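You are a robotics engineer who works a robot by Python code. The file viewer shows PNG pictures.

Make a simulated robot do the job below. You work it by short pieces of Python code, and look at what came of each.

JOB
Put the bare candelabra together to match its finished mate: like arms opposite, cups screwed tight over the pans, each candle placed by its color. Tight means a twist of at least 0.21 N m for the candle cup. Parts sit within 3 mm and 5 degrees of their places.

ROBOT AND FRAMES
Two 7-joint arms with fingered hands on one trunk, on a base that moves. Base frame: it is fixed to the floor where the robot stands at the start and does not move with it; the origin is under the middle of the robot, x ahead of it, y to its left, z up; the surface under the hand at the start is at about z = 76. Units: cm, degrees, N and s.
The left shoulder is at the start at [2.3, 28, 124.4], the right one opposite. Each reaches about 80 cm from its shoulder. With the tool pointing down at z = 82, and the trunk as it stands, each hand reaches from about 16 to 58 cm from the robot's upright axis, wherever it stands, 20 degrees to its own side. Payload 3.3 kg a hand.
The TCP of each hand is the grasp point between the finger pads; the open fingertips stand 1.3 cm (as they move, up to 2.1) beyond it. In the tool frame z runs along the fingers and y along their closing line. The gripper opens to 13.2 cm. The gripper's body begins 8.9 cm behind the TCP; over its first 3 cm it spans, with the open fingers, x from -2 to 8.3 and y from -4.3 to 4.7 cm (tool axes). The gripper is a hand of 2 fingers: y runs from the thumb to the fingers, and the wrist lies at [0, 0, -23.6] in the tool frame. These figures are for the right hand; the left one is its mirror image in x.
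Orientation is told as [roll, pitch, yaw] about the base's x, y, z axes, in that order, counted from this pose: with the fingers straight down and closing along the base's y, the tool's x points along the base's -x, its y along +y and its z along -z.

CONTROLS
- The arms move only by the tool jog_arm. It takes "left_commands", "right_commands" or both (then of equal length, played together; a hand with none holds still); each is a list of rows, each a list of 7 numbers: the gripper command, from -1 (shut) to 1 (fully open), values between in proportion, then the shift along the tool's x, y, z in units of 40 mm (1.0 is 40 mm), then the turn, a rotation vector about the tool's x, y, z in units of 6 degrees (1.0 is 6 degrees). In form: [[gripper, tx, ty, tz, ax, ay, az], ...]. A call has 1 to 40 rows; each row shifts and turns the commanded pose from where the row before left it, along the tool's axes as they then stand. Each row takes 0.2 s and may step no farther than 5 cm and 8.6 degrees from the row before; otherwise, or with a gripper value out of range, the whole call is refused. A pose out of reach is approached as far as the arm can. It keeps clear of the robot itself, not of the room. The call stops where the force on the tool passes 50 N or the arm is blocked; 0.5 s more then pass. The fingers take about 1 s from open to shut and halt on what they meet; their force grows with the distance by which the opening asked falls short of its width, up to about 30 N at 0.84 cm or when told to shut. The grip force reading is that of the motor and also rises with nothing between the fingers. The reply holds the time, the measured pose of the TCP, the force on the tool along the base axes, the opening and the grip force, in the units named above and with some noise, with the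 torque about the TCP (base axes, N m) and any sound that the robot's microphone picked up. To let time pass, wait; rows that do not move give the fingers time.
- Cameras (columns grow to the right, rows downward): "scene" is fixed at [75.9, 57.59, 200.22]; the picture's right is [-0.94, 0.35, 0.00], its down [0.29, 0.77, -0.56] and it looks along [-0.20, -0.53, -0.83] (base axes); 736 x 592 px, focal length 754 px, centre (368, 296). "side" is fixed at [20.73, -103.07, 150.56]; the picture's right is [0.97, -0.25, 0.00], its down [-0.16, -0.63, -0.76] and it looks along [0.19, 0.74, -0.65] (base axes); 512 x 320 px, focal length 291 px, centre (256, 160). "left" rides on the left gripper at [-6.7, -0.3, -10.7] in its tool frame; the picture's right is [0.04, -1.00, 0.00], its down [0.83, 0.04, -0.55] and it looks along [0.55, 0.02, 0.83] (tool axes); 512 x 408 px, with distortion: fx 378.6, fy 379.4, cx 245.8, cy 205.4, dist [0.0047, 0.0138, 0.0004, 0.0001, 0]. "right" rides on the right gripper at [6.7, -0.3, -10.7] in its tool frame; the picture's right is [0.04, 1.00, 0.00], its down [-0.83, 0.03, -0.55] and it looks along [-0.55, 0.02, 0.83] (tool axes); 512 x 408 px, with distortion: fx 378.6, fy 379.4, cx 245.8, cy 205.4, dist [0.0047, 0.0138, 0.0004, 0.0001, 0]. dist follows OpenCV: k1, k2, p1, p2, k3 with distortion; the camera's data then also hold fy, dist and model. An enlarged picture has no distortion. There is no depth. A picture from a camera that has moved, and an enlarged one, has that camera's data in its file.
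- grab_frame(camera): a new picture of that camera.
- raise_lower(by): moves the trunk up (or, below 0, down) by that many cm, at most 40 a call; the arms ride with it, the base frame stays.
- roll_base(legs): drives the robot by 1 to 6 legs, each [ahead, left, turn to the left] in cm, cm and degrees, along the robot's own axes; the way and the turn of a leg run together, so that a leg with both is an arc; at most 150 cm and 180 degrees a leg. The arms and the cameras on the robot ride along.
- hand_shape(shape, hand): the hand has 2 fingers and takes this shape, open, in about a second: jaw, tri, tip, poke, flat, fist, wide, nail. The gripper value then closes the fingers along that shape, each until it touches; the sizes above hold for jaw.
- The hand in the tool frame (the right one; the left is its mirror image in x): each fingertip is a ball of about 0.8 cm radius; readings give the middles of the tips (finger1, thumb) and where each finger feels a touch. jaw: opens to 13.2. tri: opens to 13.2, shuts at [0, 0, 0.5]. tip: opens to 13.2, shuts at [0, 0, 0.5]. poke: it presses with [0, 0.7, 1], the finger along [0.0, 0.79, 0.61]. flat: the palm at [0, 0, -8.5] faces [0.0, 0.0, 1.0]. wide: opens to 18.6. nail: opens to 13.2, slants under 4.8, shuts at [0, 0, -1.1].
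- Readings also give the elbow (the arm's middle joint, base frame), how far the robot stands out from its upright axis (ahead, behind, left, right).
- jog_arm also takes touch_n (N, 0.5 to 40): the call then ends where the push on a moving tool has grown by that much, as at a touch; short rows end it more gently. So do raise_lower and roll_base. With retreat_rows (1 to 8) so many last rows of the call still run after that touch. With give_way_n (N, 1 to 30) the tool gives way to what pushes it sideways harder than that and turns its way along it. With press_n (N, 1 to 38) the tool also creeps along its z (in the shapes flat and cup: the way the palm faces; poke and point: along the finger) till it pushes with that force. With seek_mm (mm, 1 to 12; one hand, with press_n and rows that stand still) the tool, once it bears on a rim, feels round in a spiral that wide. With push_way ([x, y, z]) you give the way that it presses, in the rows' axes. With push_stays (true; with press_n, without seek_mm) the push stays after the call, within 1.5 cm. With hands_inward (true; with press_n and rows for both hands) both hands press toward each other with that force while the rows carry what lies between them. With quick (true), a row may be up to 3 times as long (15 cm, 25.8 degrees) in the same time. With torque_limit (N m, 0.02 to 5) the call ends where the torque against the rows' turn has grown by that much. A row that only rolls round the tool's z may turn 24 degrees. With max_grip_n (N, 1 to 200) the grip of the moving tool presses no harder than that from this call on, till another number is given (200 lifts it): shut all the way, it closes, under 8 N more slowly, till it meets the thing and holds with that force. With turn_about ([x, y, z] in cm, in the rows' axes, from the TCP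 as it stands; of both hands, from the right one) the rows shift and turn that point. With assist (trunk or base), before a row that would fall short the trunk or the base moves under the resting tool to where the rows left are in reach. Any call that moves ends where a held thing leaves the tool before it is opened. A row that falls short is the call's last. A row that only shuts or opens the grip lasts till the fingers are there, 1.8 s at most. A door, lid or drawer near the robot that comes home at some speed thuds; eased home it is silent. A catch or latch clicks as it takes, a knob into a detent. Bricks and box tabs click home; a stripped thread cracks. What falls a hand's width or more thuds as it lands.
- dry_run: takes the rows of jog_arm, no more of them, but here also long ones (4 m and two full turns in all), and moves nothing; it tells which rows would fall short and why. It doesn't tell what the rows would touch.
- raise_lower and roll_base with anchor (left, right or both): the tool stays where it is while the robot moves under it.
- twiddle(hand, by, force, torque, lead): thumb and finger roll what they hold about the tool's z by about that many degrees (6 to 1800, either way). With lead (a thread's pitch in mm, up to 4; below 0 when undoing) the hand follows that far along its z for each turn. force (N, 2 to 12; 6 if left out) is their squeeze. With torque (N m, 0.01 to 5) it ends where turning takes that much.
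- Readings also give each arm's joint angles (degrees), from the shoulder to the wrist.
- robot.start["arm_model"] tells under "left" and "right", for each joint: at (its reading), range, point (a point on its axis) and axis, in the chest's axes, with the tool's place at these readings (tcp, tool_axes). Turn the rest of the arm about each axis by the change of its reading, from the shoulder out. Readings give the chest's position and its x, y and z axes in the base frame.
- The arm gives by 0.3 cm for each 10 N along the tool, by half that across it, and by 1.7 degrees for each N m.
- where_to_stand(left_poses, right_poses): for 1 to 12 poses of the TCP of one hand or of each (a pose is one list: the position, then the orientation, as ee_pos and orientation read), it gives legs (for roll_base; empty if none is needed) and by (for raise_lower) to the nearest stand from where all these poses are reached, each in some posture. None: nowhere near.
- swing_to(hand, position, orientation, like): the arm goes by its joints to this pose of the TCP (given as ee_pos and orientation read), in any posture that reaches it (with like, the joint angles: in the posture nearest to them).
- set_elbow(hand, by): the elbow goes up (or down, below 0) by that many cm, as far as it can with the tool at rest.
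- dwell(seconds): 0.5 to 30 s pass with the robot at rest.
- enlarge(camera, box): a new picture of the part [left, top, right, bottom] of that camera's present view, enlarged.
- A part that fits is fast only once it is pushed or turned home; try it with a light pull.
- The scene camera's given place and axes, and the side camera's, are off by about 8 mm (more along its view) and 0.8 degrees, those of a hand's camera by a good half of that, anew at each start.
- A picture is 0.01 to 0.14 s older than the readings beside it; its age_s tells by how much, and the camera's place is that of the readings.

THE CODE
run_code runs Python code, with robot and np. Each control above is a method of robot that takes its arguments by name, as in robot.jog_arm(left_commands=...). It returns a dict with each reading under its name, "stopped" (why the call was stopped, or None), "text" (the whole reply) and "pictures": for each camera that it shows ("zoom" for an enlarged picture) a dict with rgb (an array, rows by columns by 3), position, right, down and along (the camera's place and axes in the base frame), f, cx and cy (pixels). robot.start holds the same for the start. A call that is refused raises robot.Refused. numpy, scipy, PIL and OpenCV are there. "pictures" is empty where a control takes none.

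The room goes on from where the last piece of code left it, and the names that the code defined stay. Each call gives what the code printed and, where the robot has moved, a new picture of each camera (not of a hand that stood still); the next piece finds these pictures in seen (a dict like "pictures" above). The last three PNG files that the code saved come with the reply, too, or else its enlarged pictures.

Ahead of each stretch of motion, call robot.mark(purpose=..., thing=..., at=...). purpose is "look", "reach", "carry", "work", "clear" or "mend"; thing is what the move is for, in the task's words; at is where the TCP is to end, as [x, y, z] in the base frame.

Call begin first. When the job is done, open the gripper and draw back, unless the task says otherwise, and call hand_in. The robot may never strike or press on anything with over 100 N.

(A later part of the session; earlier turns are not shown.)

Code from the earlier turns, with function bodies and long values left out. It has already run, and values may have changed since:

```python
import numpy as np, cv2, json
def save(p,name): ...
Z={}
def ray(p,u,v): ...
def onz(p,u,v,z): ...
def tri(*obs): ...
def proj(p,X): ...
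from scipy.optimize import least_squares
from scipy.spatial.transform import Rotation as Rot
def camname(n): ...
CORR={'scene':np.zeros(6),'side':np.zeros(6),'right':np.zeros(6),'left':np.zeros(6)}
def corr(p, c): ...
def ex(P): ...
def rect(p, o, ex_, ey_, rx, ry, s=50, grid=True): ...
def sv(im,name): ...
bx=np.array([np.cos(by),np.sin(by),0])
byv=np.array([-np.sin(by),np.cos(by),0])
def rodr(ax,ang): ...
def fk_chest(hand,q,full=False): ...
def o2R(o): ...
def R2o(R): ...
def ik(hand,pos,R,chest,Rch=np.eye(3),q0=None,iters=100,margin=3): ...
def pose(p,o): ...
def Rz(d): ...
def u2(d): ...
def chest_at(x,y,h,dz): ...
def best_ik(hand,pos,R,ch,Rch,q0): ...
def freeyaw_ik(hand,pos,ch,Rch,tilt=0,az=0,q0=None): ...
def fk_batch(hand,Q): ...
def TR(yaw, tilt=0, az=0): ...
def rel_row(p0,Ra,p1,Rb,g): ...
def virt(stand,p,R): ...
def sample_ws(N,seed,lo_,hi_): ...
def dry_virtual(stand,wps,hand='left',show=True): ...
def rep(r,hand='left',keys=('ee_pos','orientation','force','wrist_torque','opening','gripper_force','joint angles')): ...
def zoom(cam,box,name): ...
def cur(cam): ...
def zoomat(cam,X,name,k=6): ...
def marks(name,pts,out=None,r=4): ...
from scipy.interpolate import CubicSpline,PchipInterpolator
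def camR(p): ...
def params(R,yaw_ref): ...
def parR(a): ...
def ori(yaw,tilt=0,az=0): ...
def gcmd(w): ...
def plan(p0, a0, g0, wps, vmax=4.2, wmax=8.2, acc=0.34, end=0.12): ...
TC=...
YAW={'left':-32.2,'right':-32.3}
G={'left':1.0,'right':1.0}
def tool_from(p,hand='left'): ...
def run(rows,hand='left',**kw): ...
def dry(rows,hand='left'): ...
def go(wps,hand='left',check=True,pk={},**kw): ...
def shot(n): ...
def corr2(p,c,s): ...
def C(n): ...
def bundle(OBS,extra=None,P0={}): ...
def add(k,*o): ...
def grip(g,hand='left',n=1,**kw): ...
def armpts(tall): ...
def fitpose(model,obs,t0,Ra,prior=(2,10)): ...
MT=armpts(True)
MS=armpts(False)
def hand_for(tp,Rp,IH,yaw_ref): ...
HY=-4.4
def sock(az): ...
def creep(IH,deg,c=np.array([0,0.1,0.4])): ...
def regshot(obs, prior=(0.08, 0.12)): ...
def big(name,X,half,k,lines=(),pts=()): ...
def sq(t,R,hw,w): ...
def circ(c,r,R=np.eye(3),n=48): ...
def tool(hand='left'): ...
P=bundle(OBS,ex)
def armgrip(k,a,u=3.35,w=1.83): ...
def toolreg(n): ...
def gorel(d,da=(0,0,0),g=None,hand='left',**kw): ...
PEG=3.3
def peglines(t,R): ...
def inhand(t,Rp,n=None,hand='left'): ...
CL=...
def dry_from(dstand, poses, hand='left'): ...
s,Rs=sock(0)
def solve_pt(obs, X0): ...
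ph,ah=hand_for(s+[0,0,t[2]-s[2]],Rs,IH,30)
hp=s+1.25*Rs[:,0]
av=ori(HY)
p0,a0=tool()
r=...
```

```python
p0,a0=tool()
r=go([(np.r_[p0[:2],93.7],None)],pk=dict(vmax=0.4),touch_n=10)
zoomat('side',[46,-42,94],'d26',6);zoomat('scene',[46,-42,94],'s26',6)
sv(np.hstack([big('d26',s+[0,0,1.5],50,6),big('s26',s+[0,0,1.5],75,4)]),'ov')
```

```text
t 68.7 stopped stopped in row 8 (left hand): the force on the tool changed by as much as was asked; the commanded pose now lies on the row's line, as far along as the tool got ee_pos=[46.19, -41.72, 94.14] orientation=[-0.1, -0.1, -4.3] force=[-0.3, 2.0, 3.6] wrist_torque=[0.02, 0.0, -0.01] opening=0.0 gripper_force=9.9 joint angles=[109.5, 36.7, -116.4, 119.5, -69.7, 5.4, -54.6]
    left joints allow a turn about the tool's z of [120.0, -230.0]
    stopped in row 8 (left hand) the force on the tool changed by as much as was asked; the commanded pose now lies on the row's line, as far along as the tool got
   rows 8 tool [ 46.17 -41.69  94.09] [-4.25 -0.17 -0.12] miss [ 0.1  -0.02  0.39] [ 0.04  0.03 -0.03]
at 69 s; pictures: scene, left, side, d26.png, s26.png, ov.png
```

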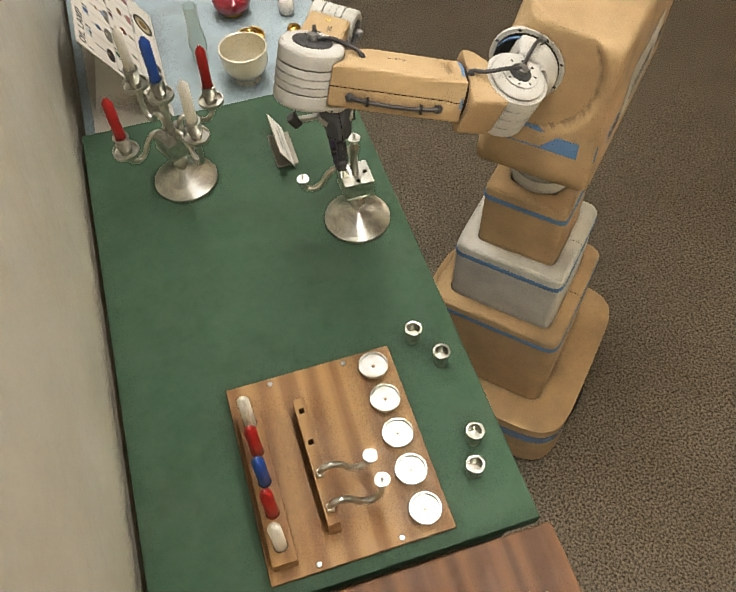

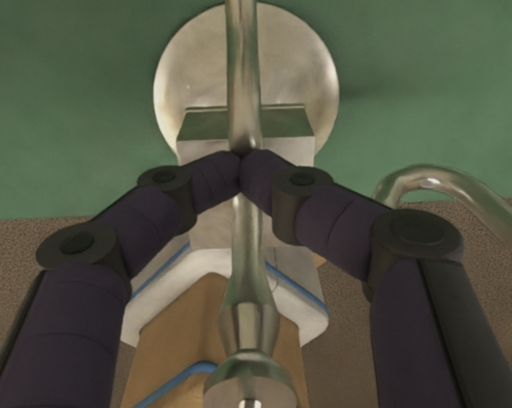

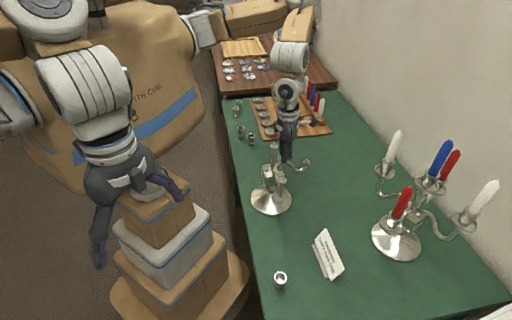

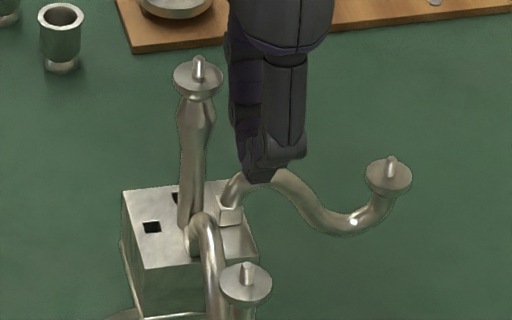

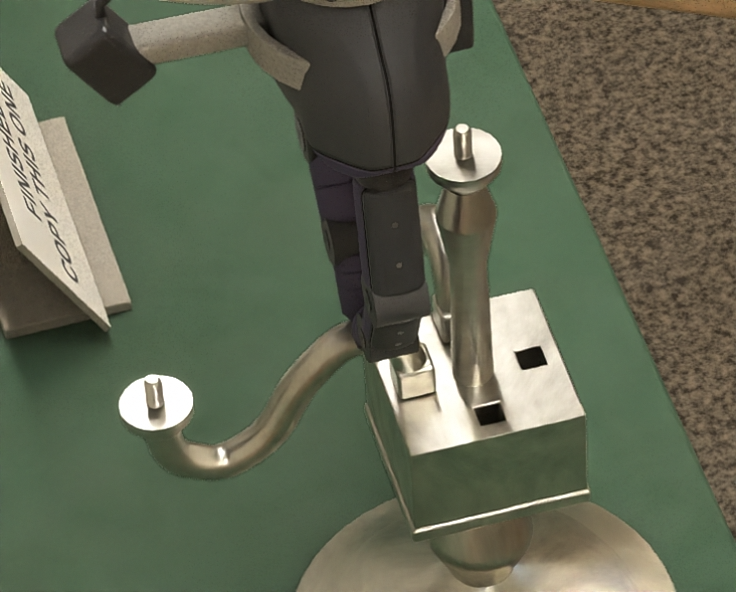

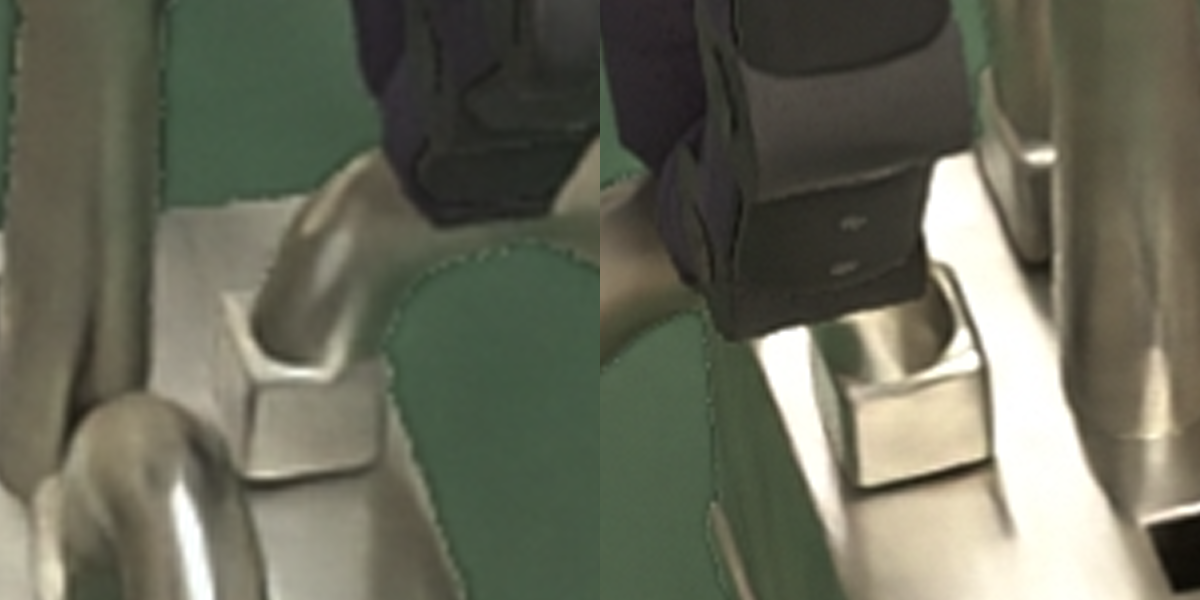

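```python
print('arm +x disc',tri((C('s26'),156,404),(C('d26'),389,173)),'tip',tri((C('s26'),153,380),(C('d26'),392,158)))
robot.mark(purpose='clear',thing='first short arm',at=[52,-36,101])
p0,a0=tool()
r=go([(p0+[0.5,0.2,3.2],None,gcmd(1.0)),((54,-34,100),ori(-18),gcmd(2.8))])
a3=ori(-3.57,13,-3.57)
def armgrip(k,a,u=2.4,w=2.45,deep=0.05):
    c=P['rackhole']+6.0*(k-1)*byv-u*bx+[0,0,w]
    return c-parR(a)@np.array([0,0.03,0.34-deep])
g3=armgrip(3,a3);print(g3)
robot.mark(purpose='reach',thing='second short arm',at=g3.tolist())
r=rep(robot.roll_base(legs=[[0,0,17]]));YAW['left']+=17;YAW['right']+=17;print(r['robot x, y, heading'])
p0,a0=tool()
wps=[((61,-3,94),a3),(g3+[-1.0,-0.5,5.5],a3),(g3+[-0.2,0,1.0],a3),(g3,a3,gcmd(2.6))]
rows,Y=plan(p0,a0,G['left'],wps+[(g3+[0,0,5],a3)]);print(dry(rows))
```

```text
arm +x disc (array([ 53.36, -42.16,  91.79]), [0.01, 0.01]) tip (array([ 53.36, -42.21,  92.86]), [0.02, 0.02])
t 70.6 stopped None ee_pos=[54.1, -33.98, 99.89] orientation=[0.0, 0.2, -18.2] force=[0.4, 0.2, 0.0] wrist_torque=[-0.01, -0.02, 0.0] opening=2.73 gripper_force=0.1 joint angles=[126.0, 55.4, -124.1, 119.4, -76.8, 14.6, -89.2]
    left joints allow a turn about the tool's z of [80.0, -260.0]
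   rows 7 tool [ 54.09 -33.93  99.83] [-18.31   0.02   0.16] miss [ 0.09  0.07 -0.17] [-0.31  0.02  0.16]
[66.68 11.93 84.52]
t 72.1 stopped None ee_pos=[52.28, -19.38, 99.92] orientation=[-0.1, 0.2, -1.2] force=[0.4, 0.1, -0.5] wrist_torque=[-0.01, 0.0, 0.02] opening=2.73 gripper_force=0.0 joint angles=[125.9, 55.4, -124.1, 119.4, -76.8, 14.5, -89.2]
[4.39, -32.51, -32.2]
every row is in reach
at 72 s; pictures: scene, right, left, side
```

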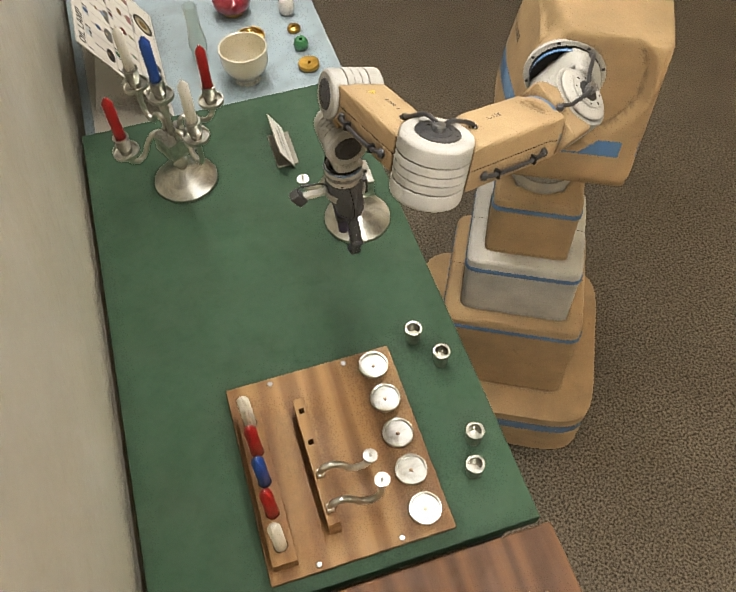

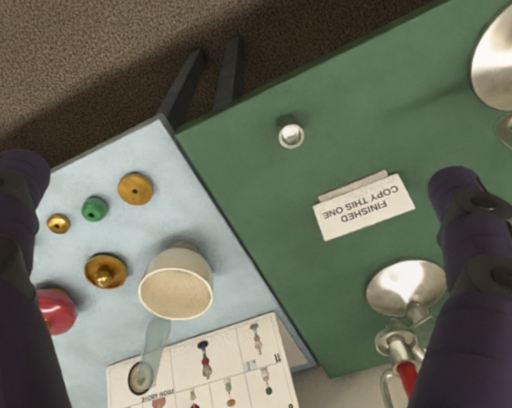

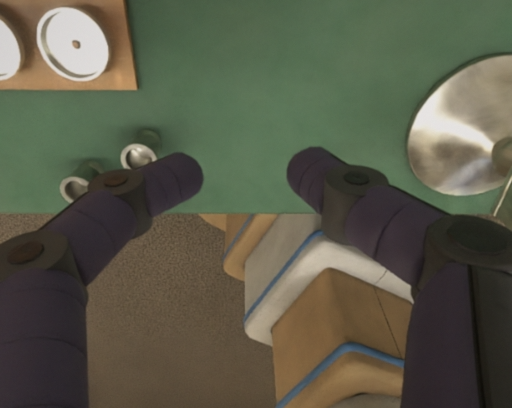

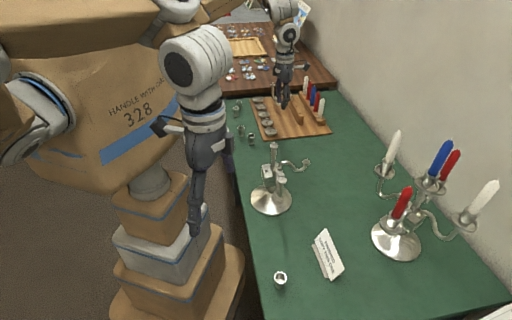

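```python
wps[-1]=(g3+[0,0,0.25],a3,gcmd(2.4))
r=go(wps)
Z['l27']=cur('left');zoom('left',[160,110,330,245],'l27_a');zoom('left',[375,50,461,118],'l27_h');zoom('left',[200,280,380,400],'l27_p');zoom('left',[195,60,281,128],'l27_c')
sv(np.vstack([np.hstack([Z[k]['rgb'] for k in ks]) for ks in [['l27_a','l27_h'],['l27_p','l27_c']]]).astype(np.uint8),'cmp')
```

```text
t 75.7 stopped None ee_pos=[66.79, 11.9, 84.92] orientation=[0.1, -13.0, -3.5] force=[0.2, 0.1, 0.4] wrist_torque=[0.0, 0.01, 0.04] opening=2.39 gripper_force=0.0 joint angles=[99.3, 84.2, -130.4, 65.2, -47.7, 10.3, -164.3]
    left joints allow a turn about the tool's z of [10.0, -340.0]
   rows 13 tool [66.78 11.93 84.8 ] [ -3.51  -0.76 -13.01] miss [0.1  0.01 0.02] [ 0.06  0.05 -0.03]
at 76 s; pictures: scene, left, side, l27_p.png, l27_c.png, cmp.png
```

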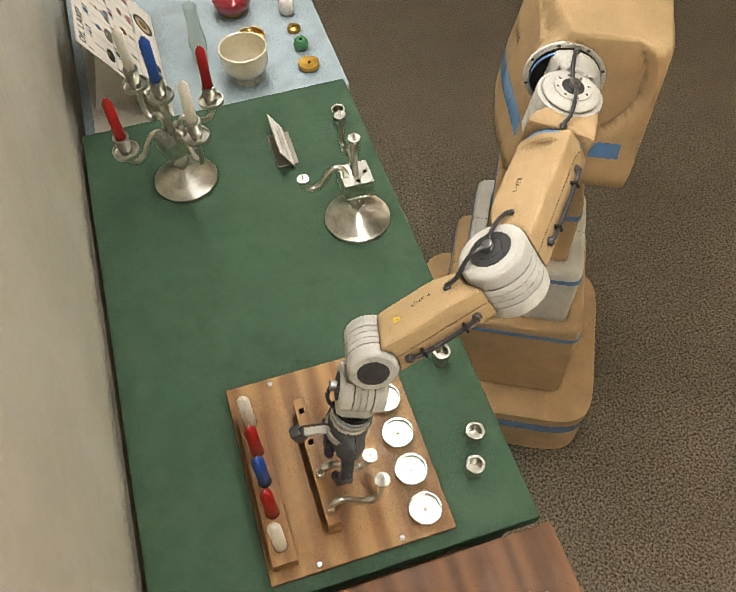

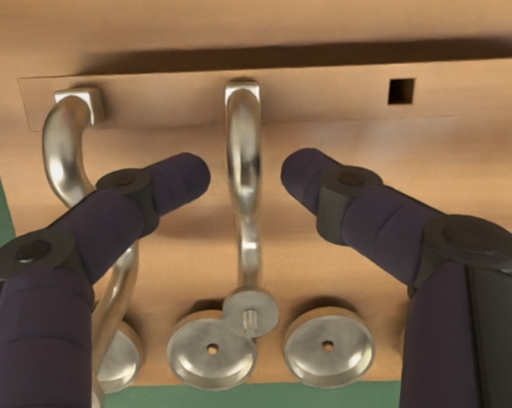

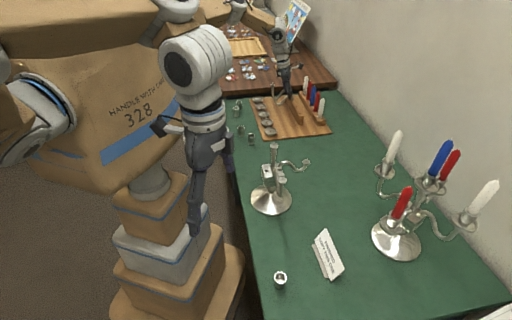

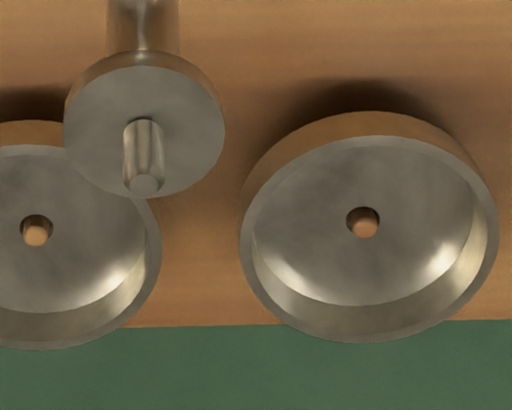

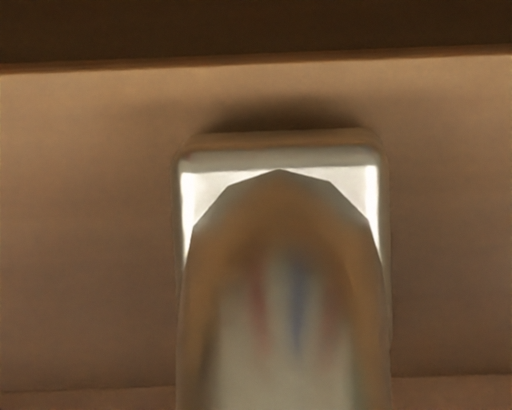

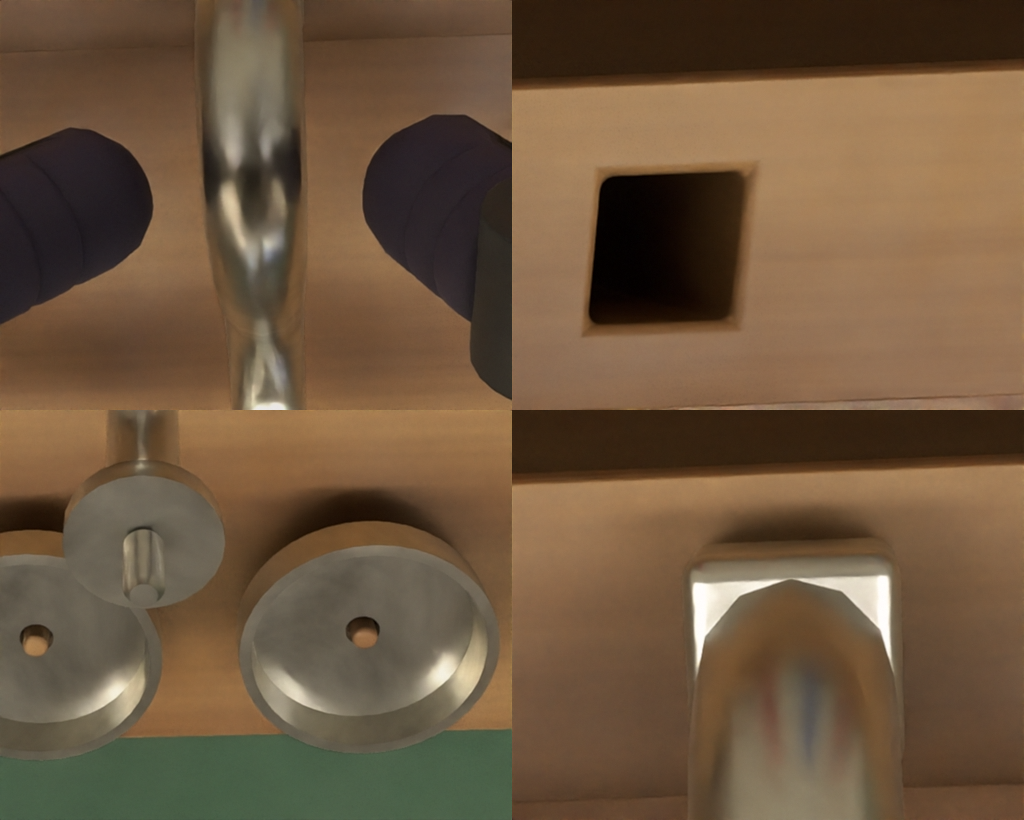

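```python
def rh(k): return P['rackhole']+6.0*(k-1)*byv
regshot([(rh(2),'l27_h',158,248,4),(P['a3tip'],'l27_p',144,184,3),(P['a3disc'],'l27_p',144,131,3),(P['pan3'],'l27_p',364,224,4),(P['pan4'],'l27_p',36,234,4)])
pr,ar=toolreg('l27');print(pr,ar,g3-pr)
t,Rp=fitpose(MS,[('ci-','l27_c',181,158),('ci+','l27_c',380,152),('tip','l27_p',144,184,2),('disc','l27_p',144,131,2)],rh(3),Rz(176.43)@Rot.from_euler('y',2,degrees=True).as_matrix(),prior=(.15,1))
CLs=CubicSpline(np.r_[0,np.cumsum(np.linalg.norm(np.diff(CL,axis=0),axis=1))],CL)(np.linspace(0,12.4,500))
def tubeoff(t,Rp,p,a,zb=0.34):
    b=Rp.T@(p+parR(a)@np.array([0,0.03,zb])-t);d=CLs-b[[0,2]];i=np.argmin(np.linalg.norm(d,axis=1))
    print('  ball line in part',b,'nearest',CLs[i],'tube minus balls (tool axes)',parR(a).T@Rp@np.array([d[i,0],-b[1],d[i,1]]))
tubeoff(t,Rp,pr,ar);tubeoff(t,Rp,g3,ar)
```

```text
shot l27 [-0.04  0.02  0.22 -0.02 -0.03 -0.03] res [ 0.7 -0.6  0.2  0.9 -1.3  1.9 -0.1 -0.5 -0.4 -1.2]
[66.73 11.99 84.9 ] [ -3.56  -0.85 -13.06] [-0.05 -0.06 -0.38]
  res [('ci-', 'l27_c', [1.6, 0.3]), ('ci+', 'l27_c', [-1.6, -1.0]), ('tip', 'l27_p', [0.2, -0.9]), ('disc', 'l27_p', [-0.2, 1.2])]
  pose [69.1  11.8  81.78] ypr [176.45   2.5    0.05]
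  ball line in part [ 2.18 -0.07  2.88] nearest [2.09 2.66] tube minus balls (tool axes) [-0.04 -0.07  0.24]
  ball line in part [ 2.24 -0.01  2.51] nearest [2.28 2.59] tube minus balls (tool axes) [ 0.03 -0.01 -0.09]
at 76 s; pictures: none, as the robot has not moved
```

```python
r=gorel([-0.05,-0.04,-0.36],g=gcmd(1.7),check=False)
r=grip(-1,max_grip_n=22);print(r['left_fingertips'])
Z['l28']=cur('left');zoom('left',[160,110,330,245],'l28_a')
```

```text
t 76.4 stopped None ee_pos=[66.67, 11.83, 84.36] orientation=[0.2, -12.9, -3.5] force=[-0.6, 0.4, 0.4] wrist_torque=[0.0, 0.01, -0.06] opening=1.97 gripper_force=6.8 joint angles=[98.4, 83.9, -130.6, 65.3, -46.7, 10.4, -163.6]
    left_touch [[0.11, 0.79, 0.32], None]
    left joints allow a turn about the tool's z of [10.0, -340.0]
   rows 1 tool [66.63 11.86 84.39] [ -3.49  -0.6  -12.88] miss [-0.1  -0.03 -0.05] [0.02 0.16 0.13]
t 77.5 stopped None ee_pos=[66.69, 11.87, 84.32] orientation=[0.1, -13.0, -3.5] force=[2.4, 0.1, -0.6] wrist_torque=[0.05, 0.0, 0.0] opening=1.4 gripper_force=22.0 joint angles=[98.4, 84.0, -130.6, 65.5, -46.6, 10.4, -163.7]
    left_mean force [0.96, 0.6, -0.05]
    left_touch [[-0.01, 0.47, 0.15], [0.06, -0.67, 0.17]]
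    right_mean force [0.05, -0.08, -0.07]
    left joints allow a turn about the tool's z of [10.0, -340.0]
[[0.05, 1.02, 0.28], [-0.06, -1.18, 0.28]]
at 78 s; pictures: scene, left, side, l28_a.png
```

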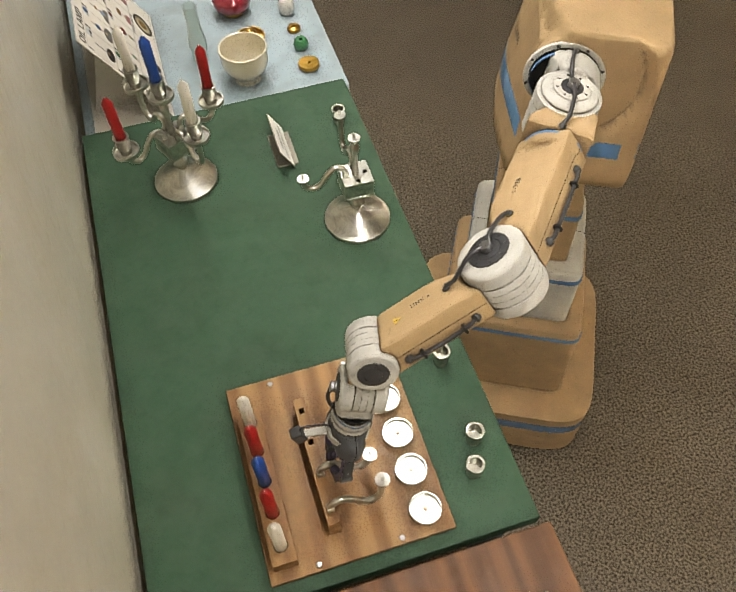

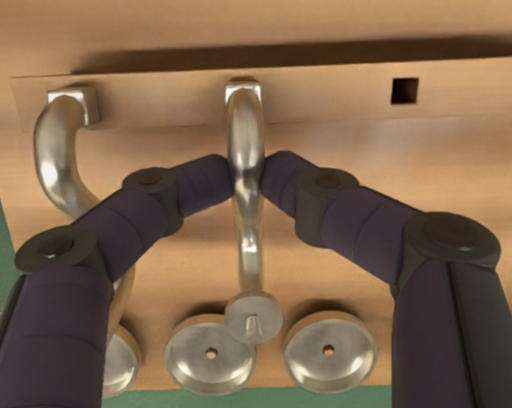

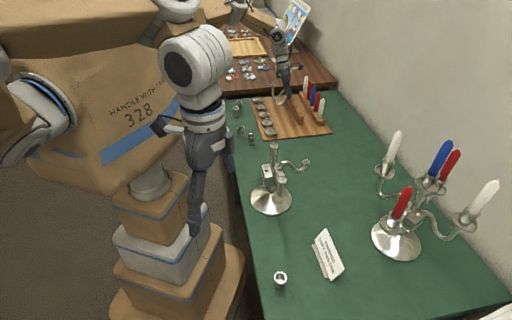

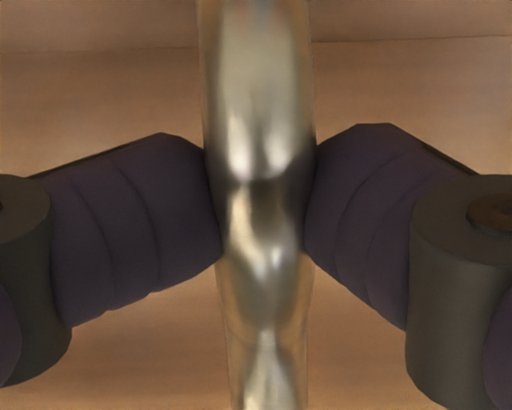

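```python
r=run([[gcmd(1.8),0,0,0,0,0,0],[gcmd(1.8),0,0,-0.19/4,0,0,0]])
r=grip(-1,max_grip_n=22);print(r['left_fingertips'])
```

```text
t 79.2 stopped None ee_pos=[66.55, 11.81, 84.55] orientation=[0.2, -13.0, -3.5] force=[-1.1, 0.4, 0.2] wrist_torque=[0.01, -0.01, 0.0] opening=1.88 gripper_force=0.1 joint angles=[98.8, 84.3, -130.3, 65.6, -47.3, 10.1, -164.0]
    left_touch [[-0.02, 0.47, 0.35], [0.04, -0.76, 0.2]]
    left joints allow a turn about the tool's z of [10.0, -340.0]
t 80.0 stopped None ee_pos=[66.56, 11.82, 84.54] orientation=[0.2, -13.0, -3.5] force=[0.2, 1.3, 0.1] wrist_torque=[0.02, -0.06, 0.01] opening=1.45 gripper_force=22.2 joint angles=[98.8, 84.4, -130.3, 65.7, -47.3, 10.1, -164.0]
    left_mean force [0.0, 0.52, 0.39]
    left_touch [[-0.07, 0.51, 0.33], [0.01, -0.72, 0.32]]
    right_mean force [0.07, 0.06, 0.38]
    left joints allow a turn about the tool's z of [10.0, -340.0]
[[0.03, 1.09, 0.31], [0.04, -1.35, 0.3]]
at 80 s; pictures: scene, side
```

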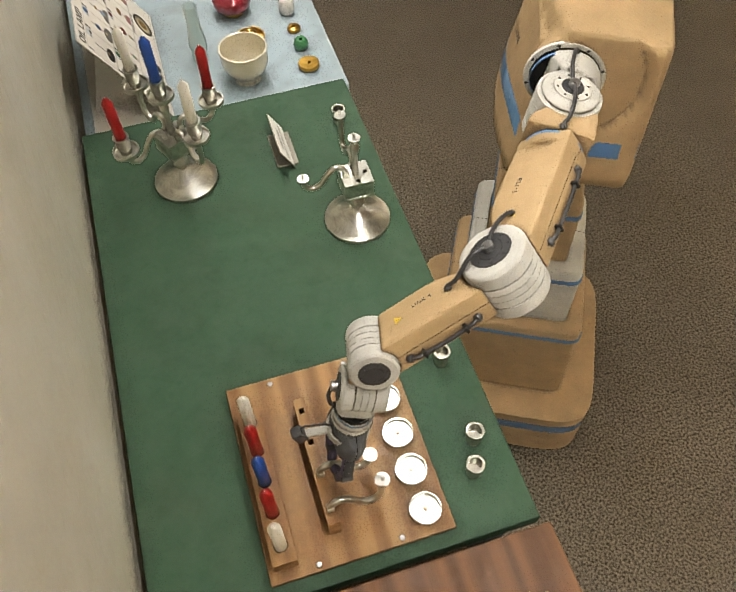

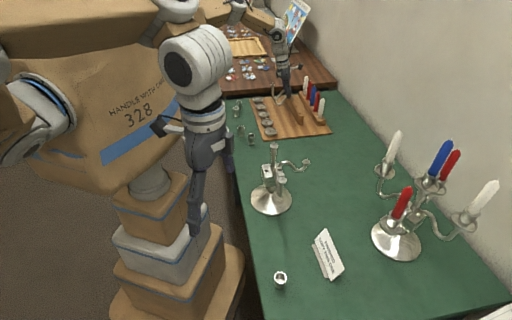

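```python
robot.mark(purpose='carry',thing='second short arm',at=[38.5,-41,92.8])
r=gorel([0,0,4.5],pk=dict(vmax=1.0,acc=0.25,end=0.1),check=False);print(r['left_fingertips'])
Z['l29']=cur('left')
zoom('left',[198,55,284,123],'l29_col');zoom('left',[208,280,294,348],'l29_stud')
sv(np.hstack([Z['l29_col']['rgb'],Z['l29_stud']['rgb']]).astype(np.uint8),'cmp')
zoomat('side',[65,12,87],'d29',6);zoomat('scene',[65,12,87],'s29',6)
```

```text
t 82.0 stopped None ee_pos=[66.58, 11.84, 89.19] orientation=[0.1, -13.0, -3.5] force=[-0.3, 0.0, -1.0] wrist_torque=[-0.06, 0.0, 0.04] opening=1.11 gripper_force=21.9 joint angles=[107.8, 88.3, -123.5, 67.4, -61.7, 4.6, -170.1]
    left_touch [[-0.02, 0.57, 0.4], [0.04, -0.63, 0.35]]
    left joints allow a turn about the tool's z of [0.0, -340.0]
   rows 9 tool [66.6  11.89 89.13] [ -3.46  -0.69 -13.  ] miss [ 0.1  -0.    0.06] [ 0.03 -0.08 -0.01]
[[0.08, 0.94, 0.37], [0.0, -1.17, 0.22]]
at 82 s; pictures: scene, left, side, cmp.png, d29.png, s29.png
```

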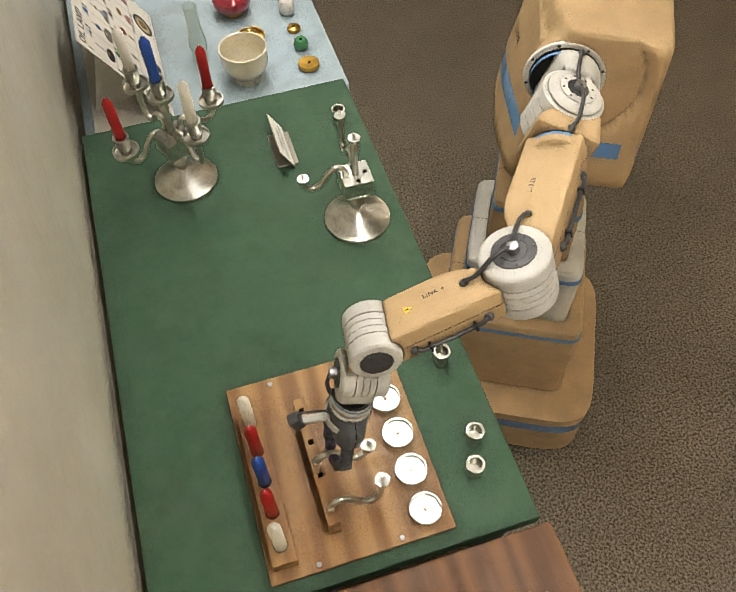

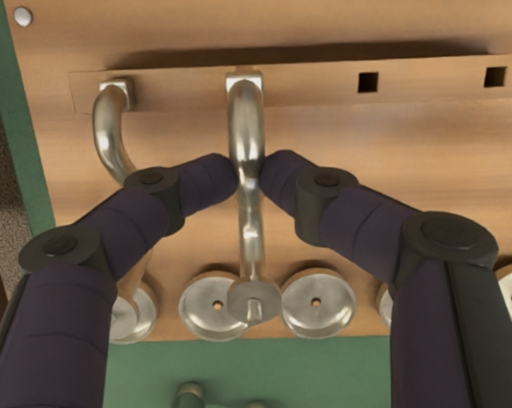

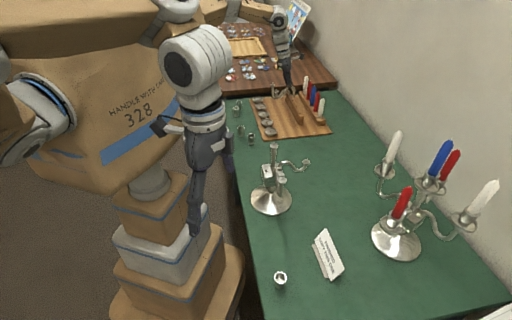

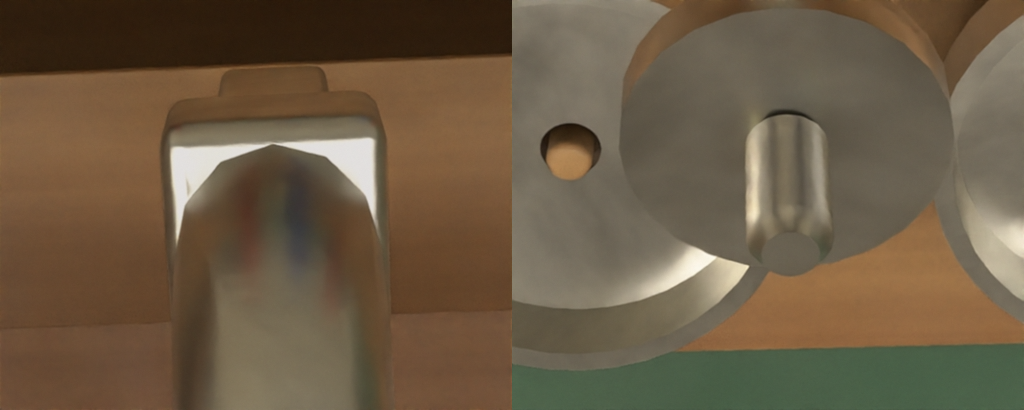

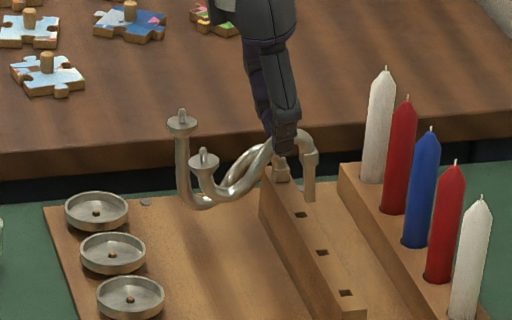

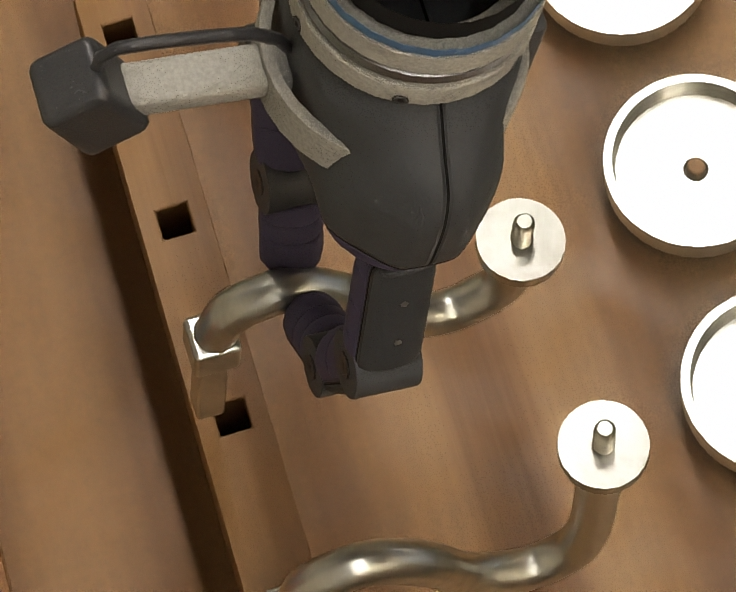

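```python
def camtool(n):
    # the calibrated camera of picture n, in the tool frame
    q=dict(Z[n]);h=camname(n);q['position']=TC[h][0];q['right'],q['down'],q['along']=TC[h][1].T
    return corr(q,CORR[h])
def fit2d(M,col,stud,ci,disc,wd,tip=None,x0=(-2.4,2.8,3)):
    cc,cs=camtool(col),camtool(stud)
    def T(x):
        R=Rot.from_euler('y',-x[2],degrees=True).as_matrix()@np.diag([1.,-1,-1]);return np.array([x[0],0,x[1]]),R
    def f(x):
        t,R=T(x);ring=proj(cs,np.array(circ(t+R@M['disc'],1.25,R,96)))
        r=[proj(cc,t+R@(M['ci-']+M['ci+'])/2)[1]-ci,proj(cs,t+R@M['disc'])[1]-disc,(ring[:,0].max()-ring[:,0].min()-wd)*2]
        if tip: r.append(proj(cs,t+R@M['tip'])[1]-tip)
        return r
    s_=least_squares(f,x0);t,R=T(s_.x)
    b=R.T@(np.array([0,0,0.33])-t);d=CLs-b[[0,2]];i=np.argmin(np.linalg.norm(d,axis=1));off=R@np.array([d[i,0],0,d[i,1]])
    print(col,'x,z,pitch',s_.x,'res',np.round(s_.fun,1),'ball in part',b[[0,2]],'tube-ball',off[[0,2]])
fit2d(MT,'l3_col','l3_stud',181,252,400)
fit2d(MT,'l4_col','l4_stud',183,256,402)
fit2d(MT,'l5_col','l5_stud',230.5,212,388,406)
fit2d(MT,'l6_col','l6_stud',234.5,166,375,347)
fit2d(MS,'l11_col','l11_stud',235,147,353,270)
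fit2d(MS,'l27_c','l27_p',155,131,161,184)
fit2d(MS,'l29_col','l29_stud',129,138,332,253)
```

```text
l3_col x,z,pitch [-3.09  1.36 13.61] res [ 6.  -7.9 17.1] ball in part [2.76 1.73] tube-ball [ 0.37 -0.24]
l4_col x,z,pitch [-3.09  1.33 13.58] res [ 5.3 -6.9 15. ] ball in part [2.77 1.7 ] tube-ball [ 0.39 -0.23]
l5_col x,z,pitch [-3.15  1.38 15.  ] res [ 8.9 -2.3 27.9 -9. ] ball in part [2.77 1.83] tube-ball [ 0.31 -0.18]
l6_col x,z,pitch [-2.99  1.86 14.68] res [ 9.8 -5.  29.6 -7.4] ball in part [2.5  2.24] tube-ball [ 0.15 -0.13]
l11_col x,z,pitch [-3.1   2.63 -3.03] res [10.3 -4.3 28.5 -8.9] ball in part [3.22 2.13] tube-ball [-0.12  0.12]
l27_c x,z,pitch [-1.71  3.36 -8.15] res [ 3.  -3.5 15.4 -4. ] ball in part [2.12 2.76] tube-ball [-0.01  0.11]
l29_col x,z,pitch [-1.98  3.51 -6.15] res [ 11.7  -3.7  30.  -10.4] ball in part [2.31 2.95] tube-ball [-0.09  0.33]
at 82 s; pictures: none, as the robot has not moved
```

```python
def fit2d(M,col,stud,ci,disc,wd,tip=None,x0=(-2.4,2.8,3),rad=1.2):
    cc,cs=camtool(col),camtool(stud)
    def T(x):
        R=Rot.from_euler('y',-x[2],degrees=True).as_matrix()@np.diag([1.,-1,-1]);return np.array([x[0],0,x[1]]),R
    def f(x):
        t,R=T(x);ring=proj(cs,np.array(circ(t+R@M['disc'],rad,R,96)))
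        r=[proj(cc,t+R@(M['ci-']+M['ci+'])/2)[1]-ci,proj(cs,t+R@M['disc'])[1]-disc,(ring[:,0].max()-ring[:,0].min()-wd)*8]
        if tip: r.append((proj(cs,t+R@M['tip'])[1]-tip)*0.3)
        return r
    s_=least_squares(f,x0);t,R=T(s_.x)
    b=R.T@(np.array([0,0,0.33])-t);d=CLs-b[[0,2]];i=np.argmin(np.linalg.norm(d,axis=1));off=R@np.array([d[i,0],0,d[i,1]])
    print(col,'x,z,pitch',s_.x,'res',np.round(s_.fun,1),'ball in part',b[[0,2]],'tube-ball',off[[0,2]])
for rad in (1.19,1.21):
    print(rad)
    fit2d(MT,'l3_col','l3_stud',181,252,400,rad=rad)
    fit2d(MT,'l4_col','l4_stud',183,256,402,rad=rad)
    fit2d(MT,'l5_col','l5_stud',230.5,212,388,406,rad=rad)
    fit2d(MT,'l6_col','l6_stud',234.5,166,375,347,rad=rad)
    fit2d(MS,'l11_col','l11_stud',235,147,353,270,rad=rad)
    fit2d(MS,'l27_c','l27_p',155,131,161,184,rad=rad)
    fit2d(MS,'l29_col','l29_stud',129,138,332,253,rad=rad)
```

```text
1.19
l3_col x,z,pitch [-2.42  2.97  2.1 ] res [ 0. -0.  0.] ball in part [2.32 2.72] tube-ball [-0.07  0.12]
l4_col x,z,pitch [-2.36  3.06  1.1 ] res [0. 0. 0.] ball in part [2.31 2.78] tube-ball [-0.08  0.17]
l5_col x,z,pitch [-2.68  2.61  6.79] res [-0.3  1.5 -0.1 -3.4] ball in part [2.39 2.58] tube-ball [-0.02  0.03]
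l6_col x,z,pitch [-2.73  2.59  9.66] res [-0.2  0.7 -0.1 -1.4] ball in part [2.31 2.69] tube-ball [-0.05  0.09]
l11_col x,z,pitch [-3.24  2.32 -1.77] res [ 0.  -0.   0.  -0.2] ball in part [3.3  1.89] tube-ball [-0.05  0.04]
l27_c x,z,pitch [-1.63  3.56 -9.9 ] res [ 0.8 -1.7  1.  -1.1] ball in part [2.16 2.9 ] tube-ball [-0.02  0.25]
l29_col x,z,pitch [-1.95  3.66 -7.75] res [ 2.4 -1.9  1.6 -3.4] ball in part [2.39 3.04] tube-ball [-0.12  0.44]
1.21
l3_col x,z,pitch [-2.79  2.11  8.38] res [-0. -0.  0.] ball in part [2.51 2.17] tube-ball [ 0.18 -0.19]
l4_col x,z,pitch [-2.67  2.36  6.5 ] res [ 0. -0.  0.] ball in part [2.43 2.32] tube-ball [ 0.1  -0.15]
l5_col x,z,pitch [-3.1   1.55 14.13] res [ 5.9 -6.4  4.4 -4.3] ball in part [2.71 1.94] tube-ball [ 0.26 -0.19]
l6_col x,z,pitch [-2.92  2.05 13.88] res [  9.7 -11.1   7.1  -4.6] ball in part [2.42 2.37] tube-ball [ 0.09 -0.09]
l11_col x,z,pitch [-2.97  3.03 -5.32] res [  9.3 -10.1   6.2  -6.2] ball in part [3.21 2.42] tube-ball [-0.22  0.31]
l27_c x,z,pitch [ -1.52   3.81 -10.24] res [ 4.  -9.   5.1 -3.8] ball in part [2.12 3.16] tube-ball [-0.04  0.49]
l29_col x,z,pitch [-1.77  4.03 -8.89] res [ 12.3 -12.5   7.5  -7.9] ball in part [2.32 3.38] tube-ball [-0.12  0.75]
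at 82 s; pictures: none, as the robot has not moved
```

```python
zoom('left',[345,50,431,118],'l29_h2');zoom('left',[426,45,512,113],'l29_h1');zoom('left',[270,265,356,333],'l29_p3')
sv(np.hstack([Z[k]['rgb'] for k in ['l29_h2','l29_h1','l29_p3']]).astype(np.uint8),'cmp')
```

```text
at 82 s; pictures: l29_h1.png, l29_p3.png, cmp.png
```

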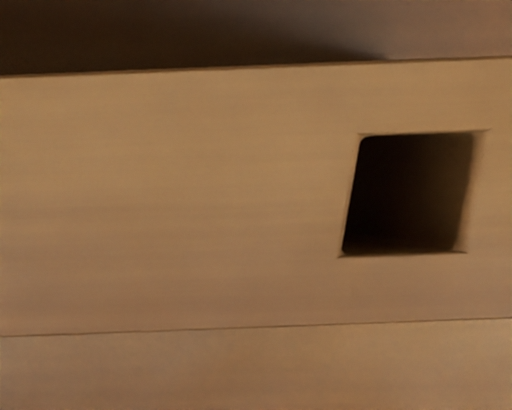

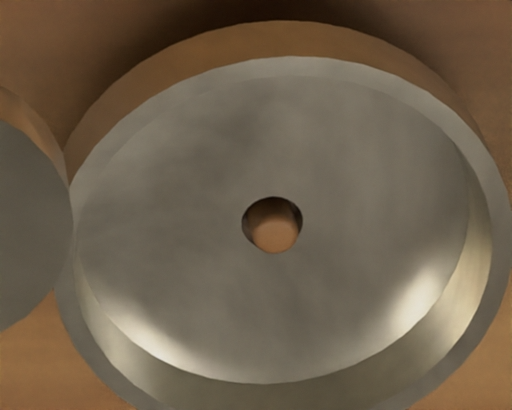

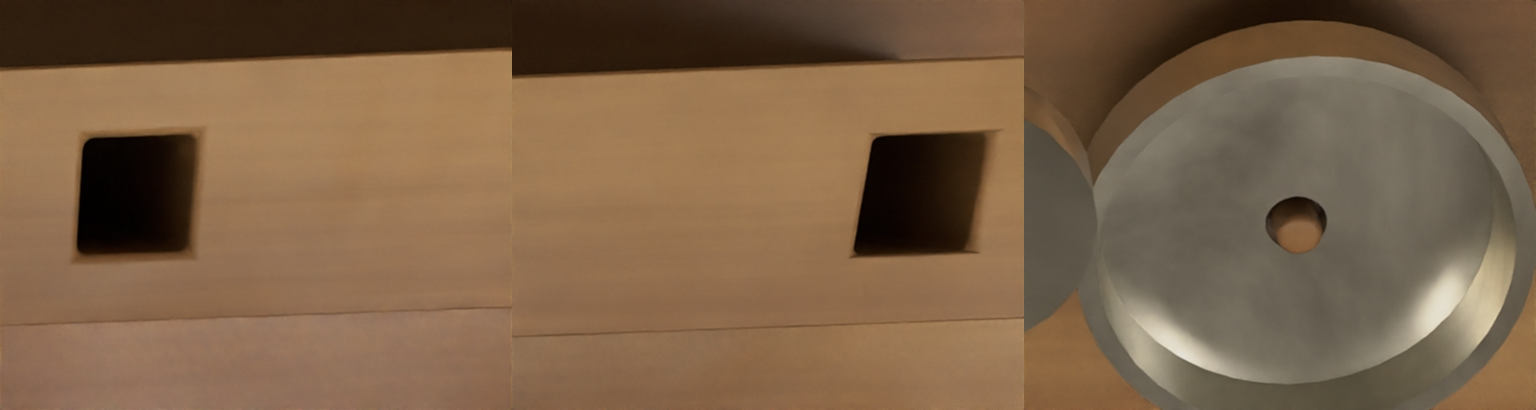

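```python
regshot([(rh(2),'l29_h2',138.5,195,3),(rh(1),'l29_h1',413,193,3),(P['pan3'],'l29_p3',273,228,6),(P['pan4'],'l29_stud',59,154,6)])
pr,ar=toolreg('l29');print(pr,ar)
t,Rp=fitpose(MS,[('pi-','l29_col',223,69),('pi+','l29_col',324,66),('ci-','l29_col',170,131),('ci+','l29_col',380,124),('tip','l29_stud',279,253,3),('disc','l29_stud',275,138,3),
  ('pi-','s29',198,418),('po-','s29',222,414),('ci-','s29',197,362),('ci+','s29',187,322),('co-','s29',235,351),('tip','s29',524,221),('disc','s29',520,240),('pi+','d29',316,200),('po+','d29',305,201),('tip','d29',204,149),('disc','d29',204,161)],np.array([69.2,11.8,86.4]),Rz(176.4))
tubeoff(t,Rp,pr,ar,zb=0.3);IH=inhand(t,Rp,'l29');print(IH)
```

```text
shot l29 [-0.02 -0.    0.07 -0.04 -0.02 -0.11] res [-0.3 -0.2  0.7  0.5 -0.2 -0.1 -1.  -0.5]
[66.61 11.94 89.14] [ -3.54  -0.74 -13.04]
  res [('pi-', 'l29_col', [-0.5, 0.3]), ('pi+', 'l29_col', [0.1, -2.0]), ('ci-', 'l29_col', [-3.3, 4.6]), ('ci+', 'l29_col', [-11.9, 1.1]), ('tip', 'l29_stud', [-1.9, -2.6]), ('disc', 'l29_stud', [-0.8, 3.5]), ('pi-', 's29', [-1.7, 2.6]), ('po-', 's29', [1.3, -0.9]), ('ci-', 's29', [-0.8, -1.3]), ('ci+', 's29', [-2.7, -0.3]), ('co-', 's29', [3.1, -1.6]), ('tip', 's29', [-1.0, 0.5]), ('disc', 's29', [-0.5, -1.1]), ('pi+', 'd29', [-0.7, 2.5]), ('po+', 'd29', [1.2, 3.3]), ('tip', 'd29', [-1.3, 0.0]), ('disc', 'd29', [-0.6, 0.4])]
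  pose [69.37 11.69 86.27] ypr [177.21   6.38  -0.14]
  ball line in part [ 2.39 -0.16  2.86] nearest [2.28 2.59] tube minus balls (tool axes) [-0.08 -0.15  0.29]
(array([-2.05, -0.09,  3.42]), array([[ 0.99, -0.01, -0.12],
       [-0.01, -1.  , -0.  ],
       [-0.12,  0.  , -0.99]]))
at 82 s; pictures: none, as the robot has not moved
```

```python
robot.mark(purpose='mend',thing='second short arm, back into the rack for a safer grip',at=[66.6,11.9,84.6])
Rr=Rz(176.43)@Rot.from_euler('y',1.0,degrees=True).as_matrix()
ph,ah=hand_for(rh(3)+[0,0,PEG+0.3]-Rr@[0,0,-PEG]-[0,0,PEG],Rr,creep(IH,0.7),-3.5);print(ph-pr,ah-ar)
r=gorel(ph-pr,ah-ar,pk=dict(vmax=0.5,wmax=2.0,acc=0.3))
if r:
    print(r['left_fingertips'])
    Z['l30']=cur('left');zoomat('side',[65,12,85],'d30',6);zoomat('scene',[65,12,85],'s30',6)
    L=[(sq(rh(3),Rr,.46,0),(0,255,255))]
    sv(np.hstack([big('d30',rh(3)+[0,0,1.5],50,6,L),big('s30',rh(3)+[0,0,1.5],75,4,L)]),'ov')
```

```text
[ 0.01  0.14 -0.63] [-0.76  0.06  6.09]
t 83.6 stopped None ee_pos=[66.64, 12.02, 88.46] orientation=[-0.2, -7.2, -4.2] force=[-0.4, 0.1, -0.2] wrist_torque=[0.0, -0.01, 0.02] opening=1.11 gripper_force=21.7 joint angles=[103.2, 79.6, -126.5, 55.5, -63.2, 14.7, -172.3]
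    left_touch [[-0.06, 0.49, 0.45], [-0.01, -0.7, 0.42]]
    left joints allow a turn about the tool's z of [0.0, -360.0]
   rows 7 tool [66.62 12.04 88.47] [-4.31 -0.64 -7.22] miss [ 0.01 -0.   -0.03] [-0.09 -0.02 -0.31]
[[0.08, 0.94, 0.37], [0.0, -1.17, 0.22]]
at 84 s; pictures: scene, left, side, d30.png, s30.png, ov.png
```

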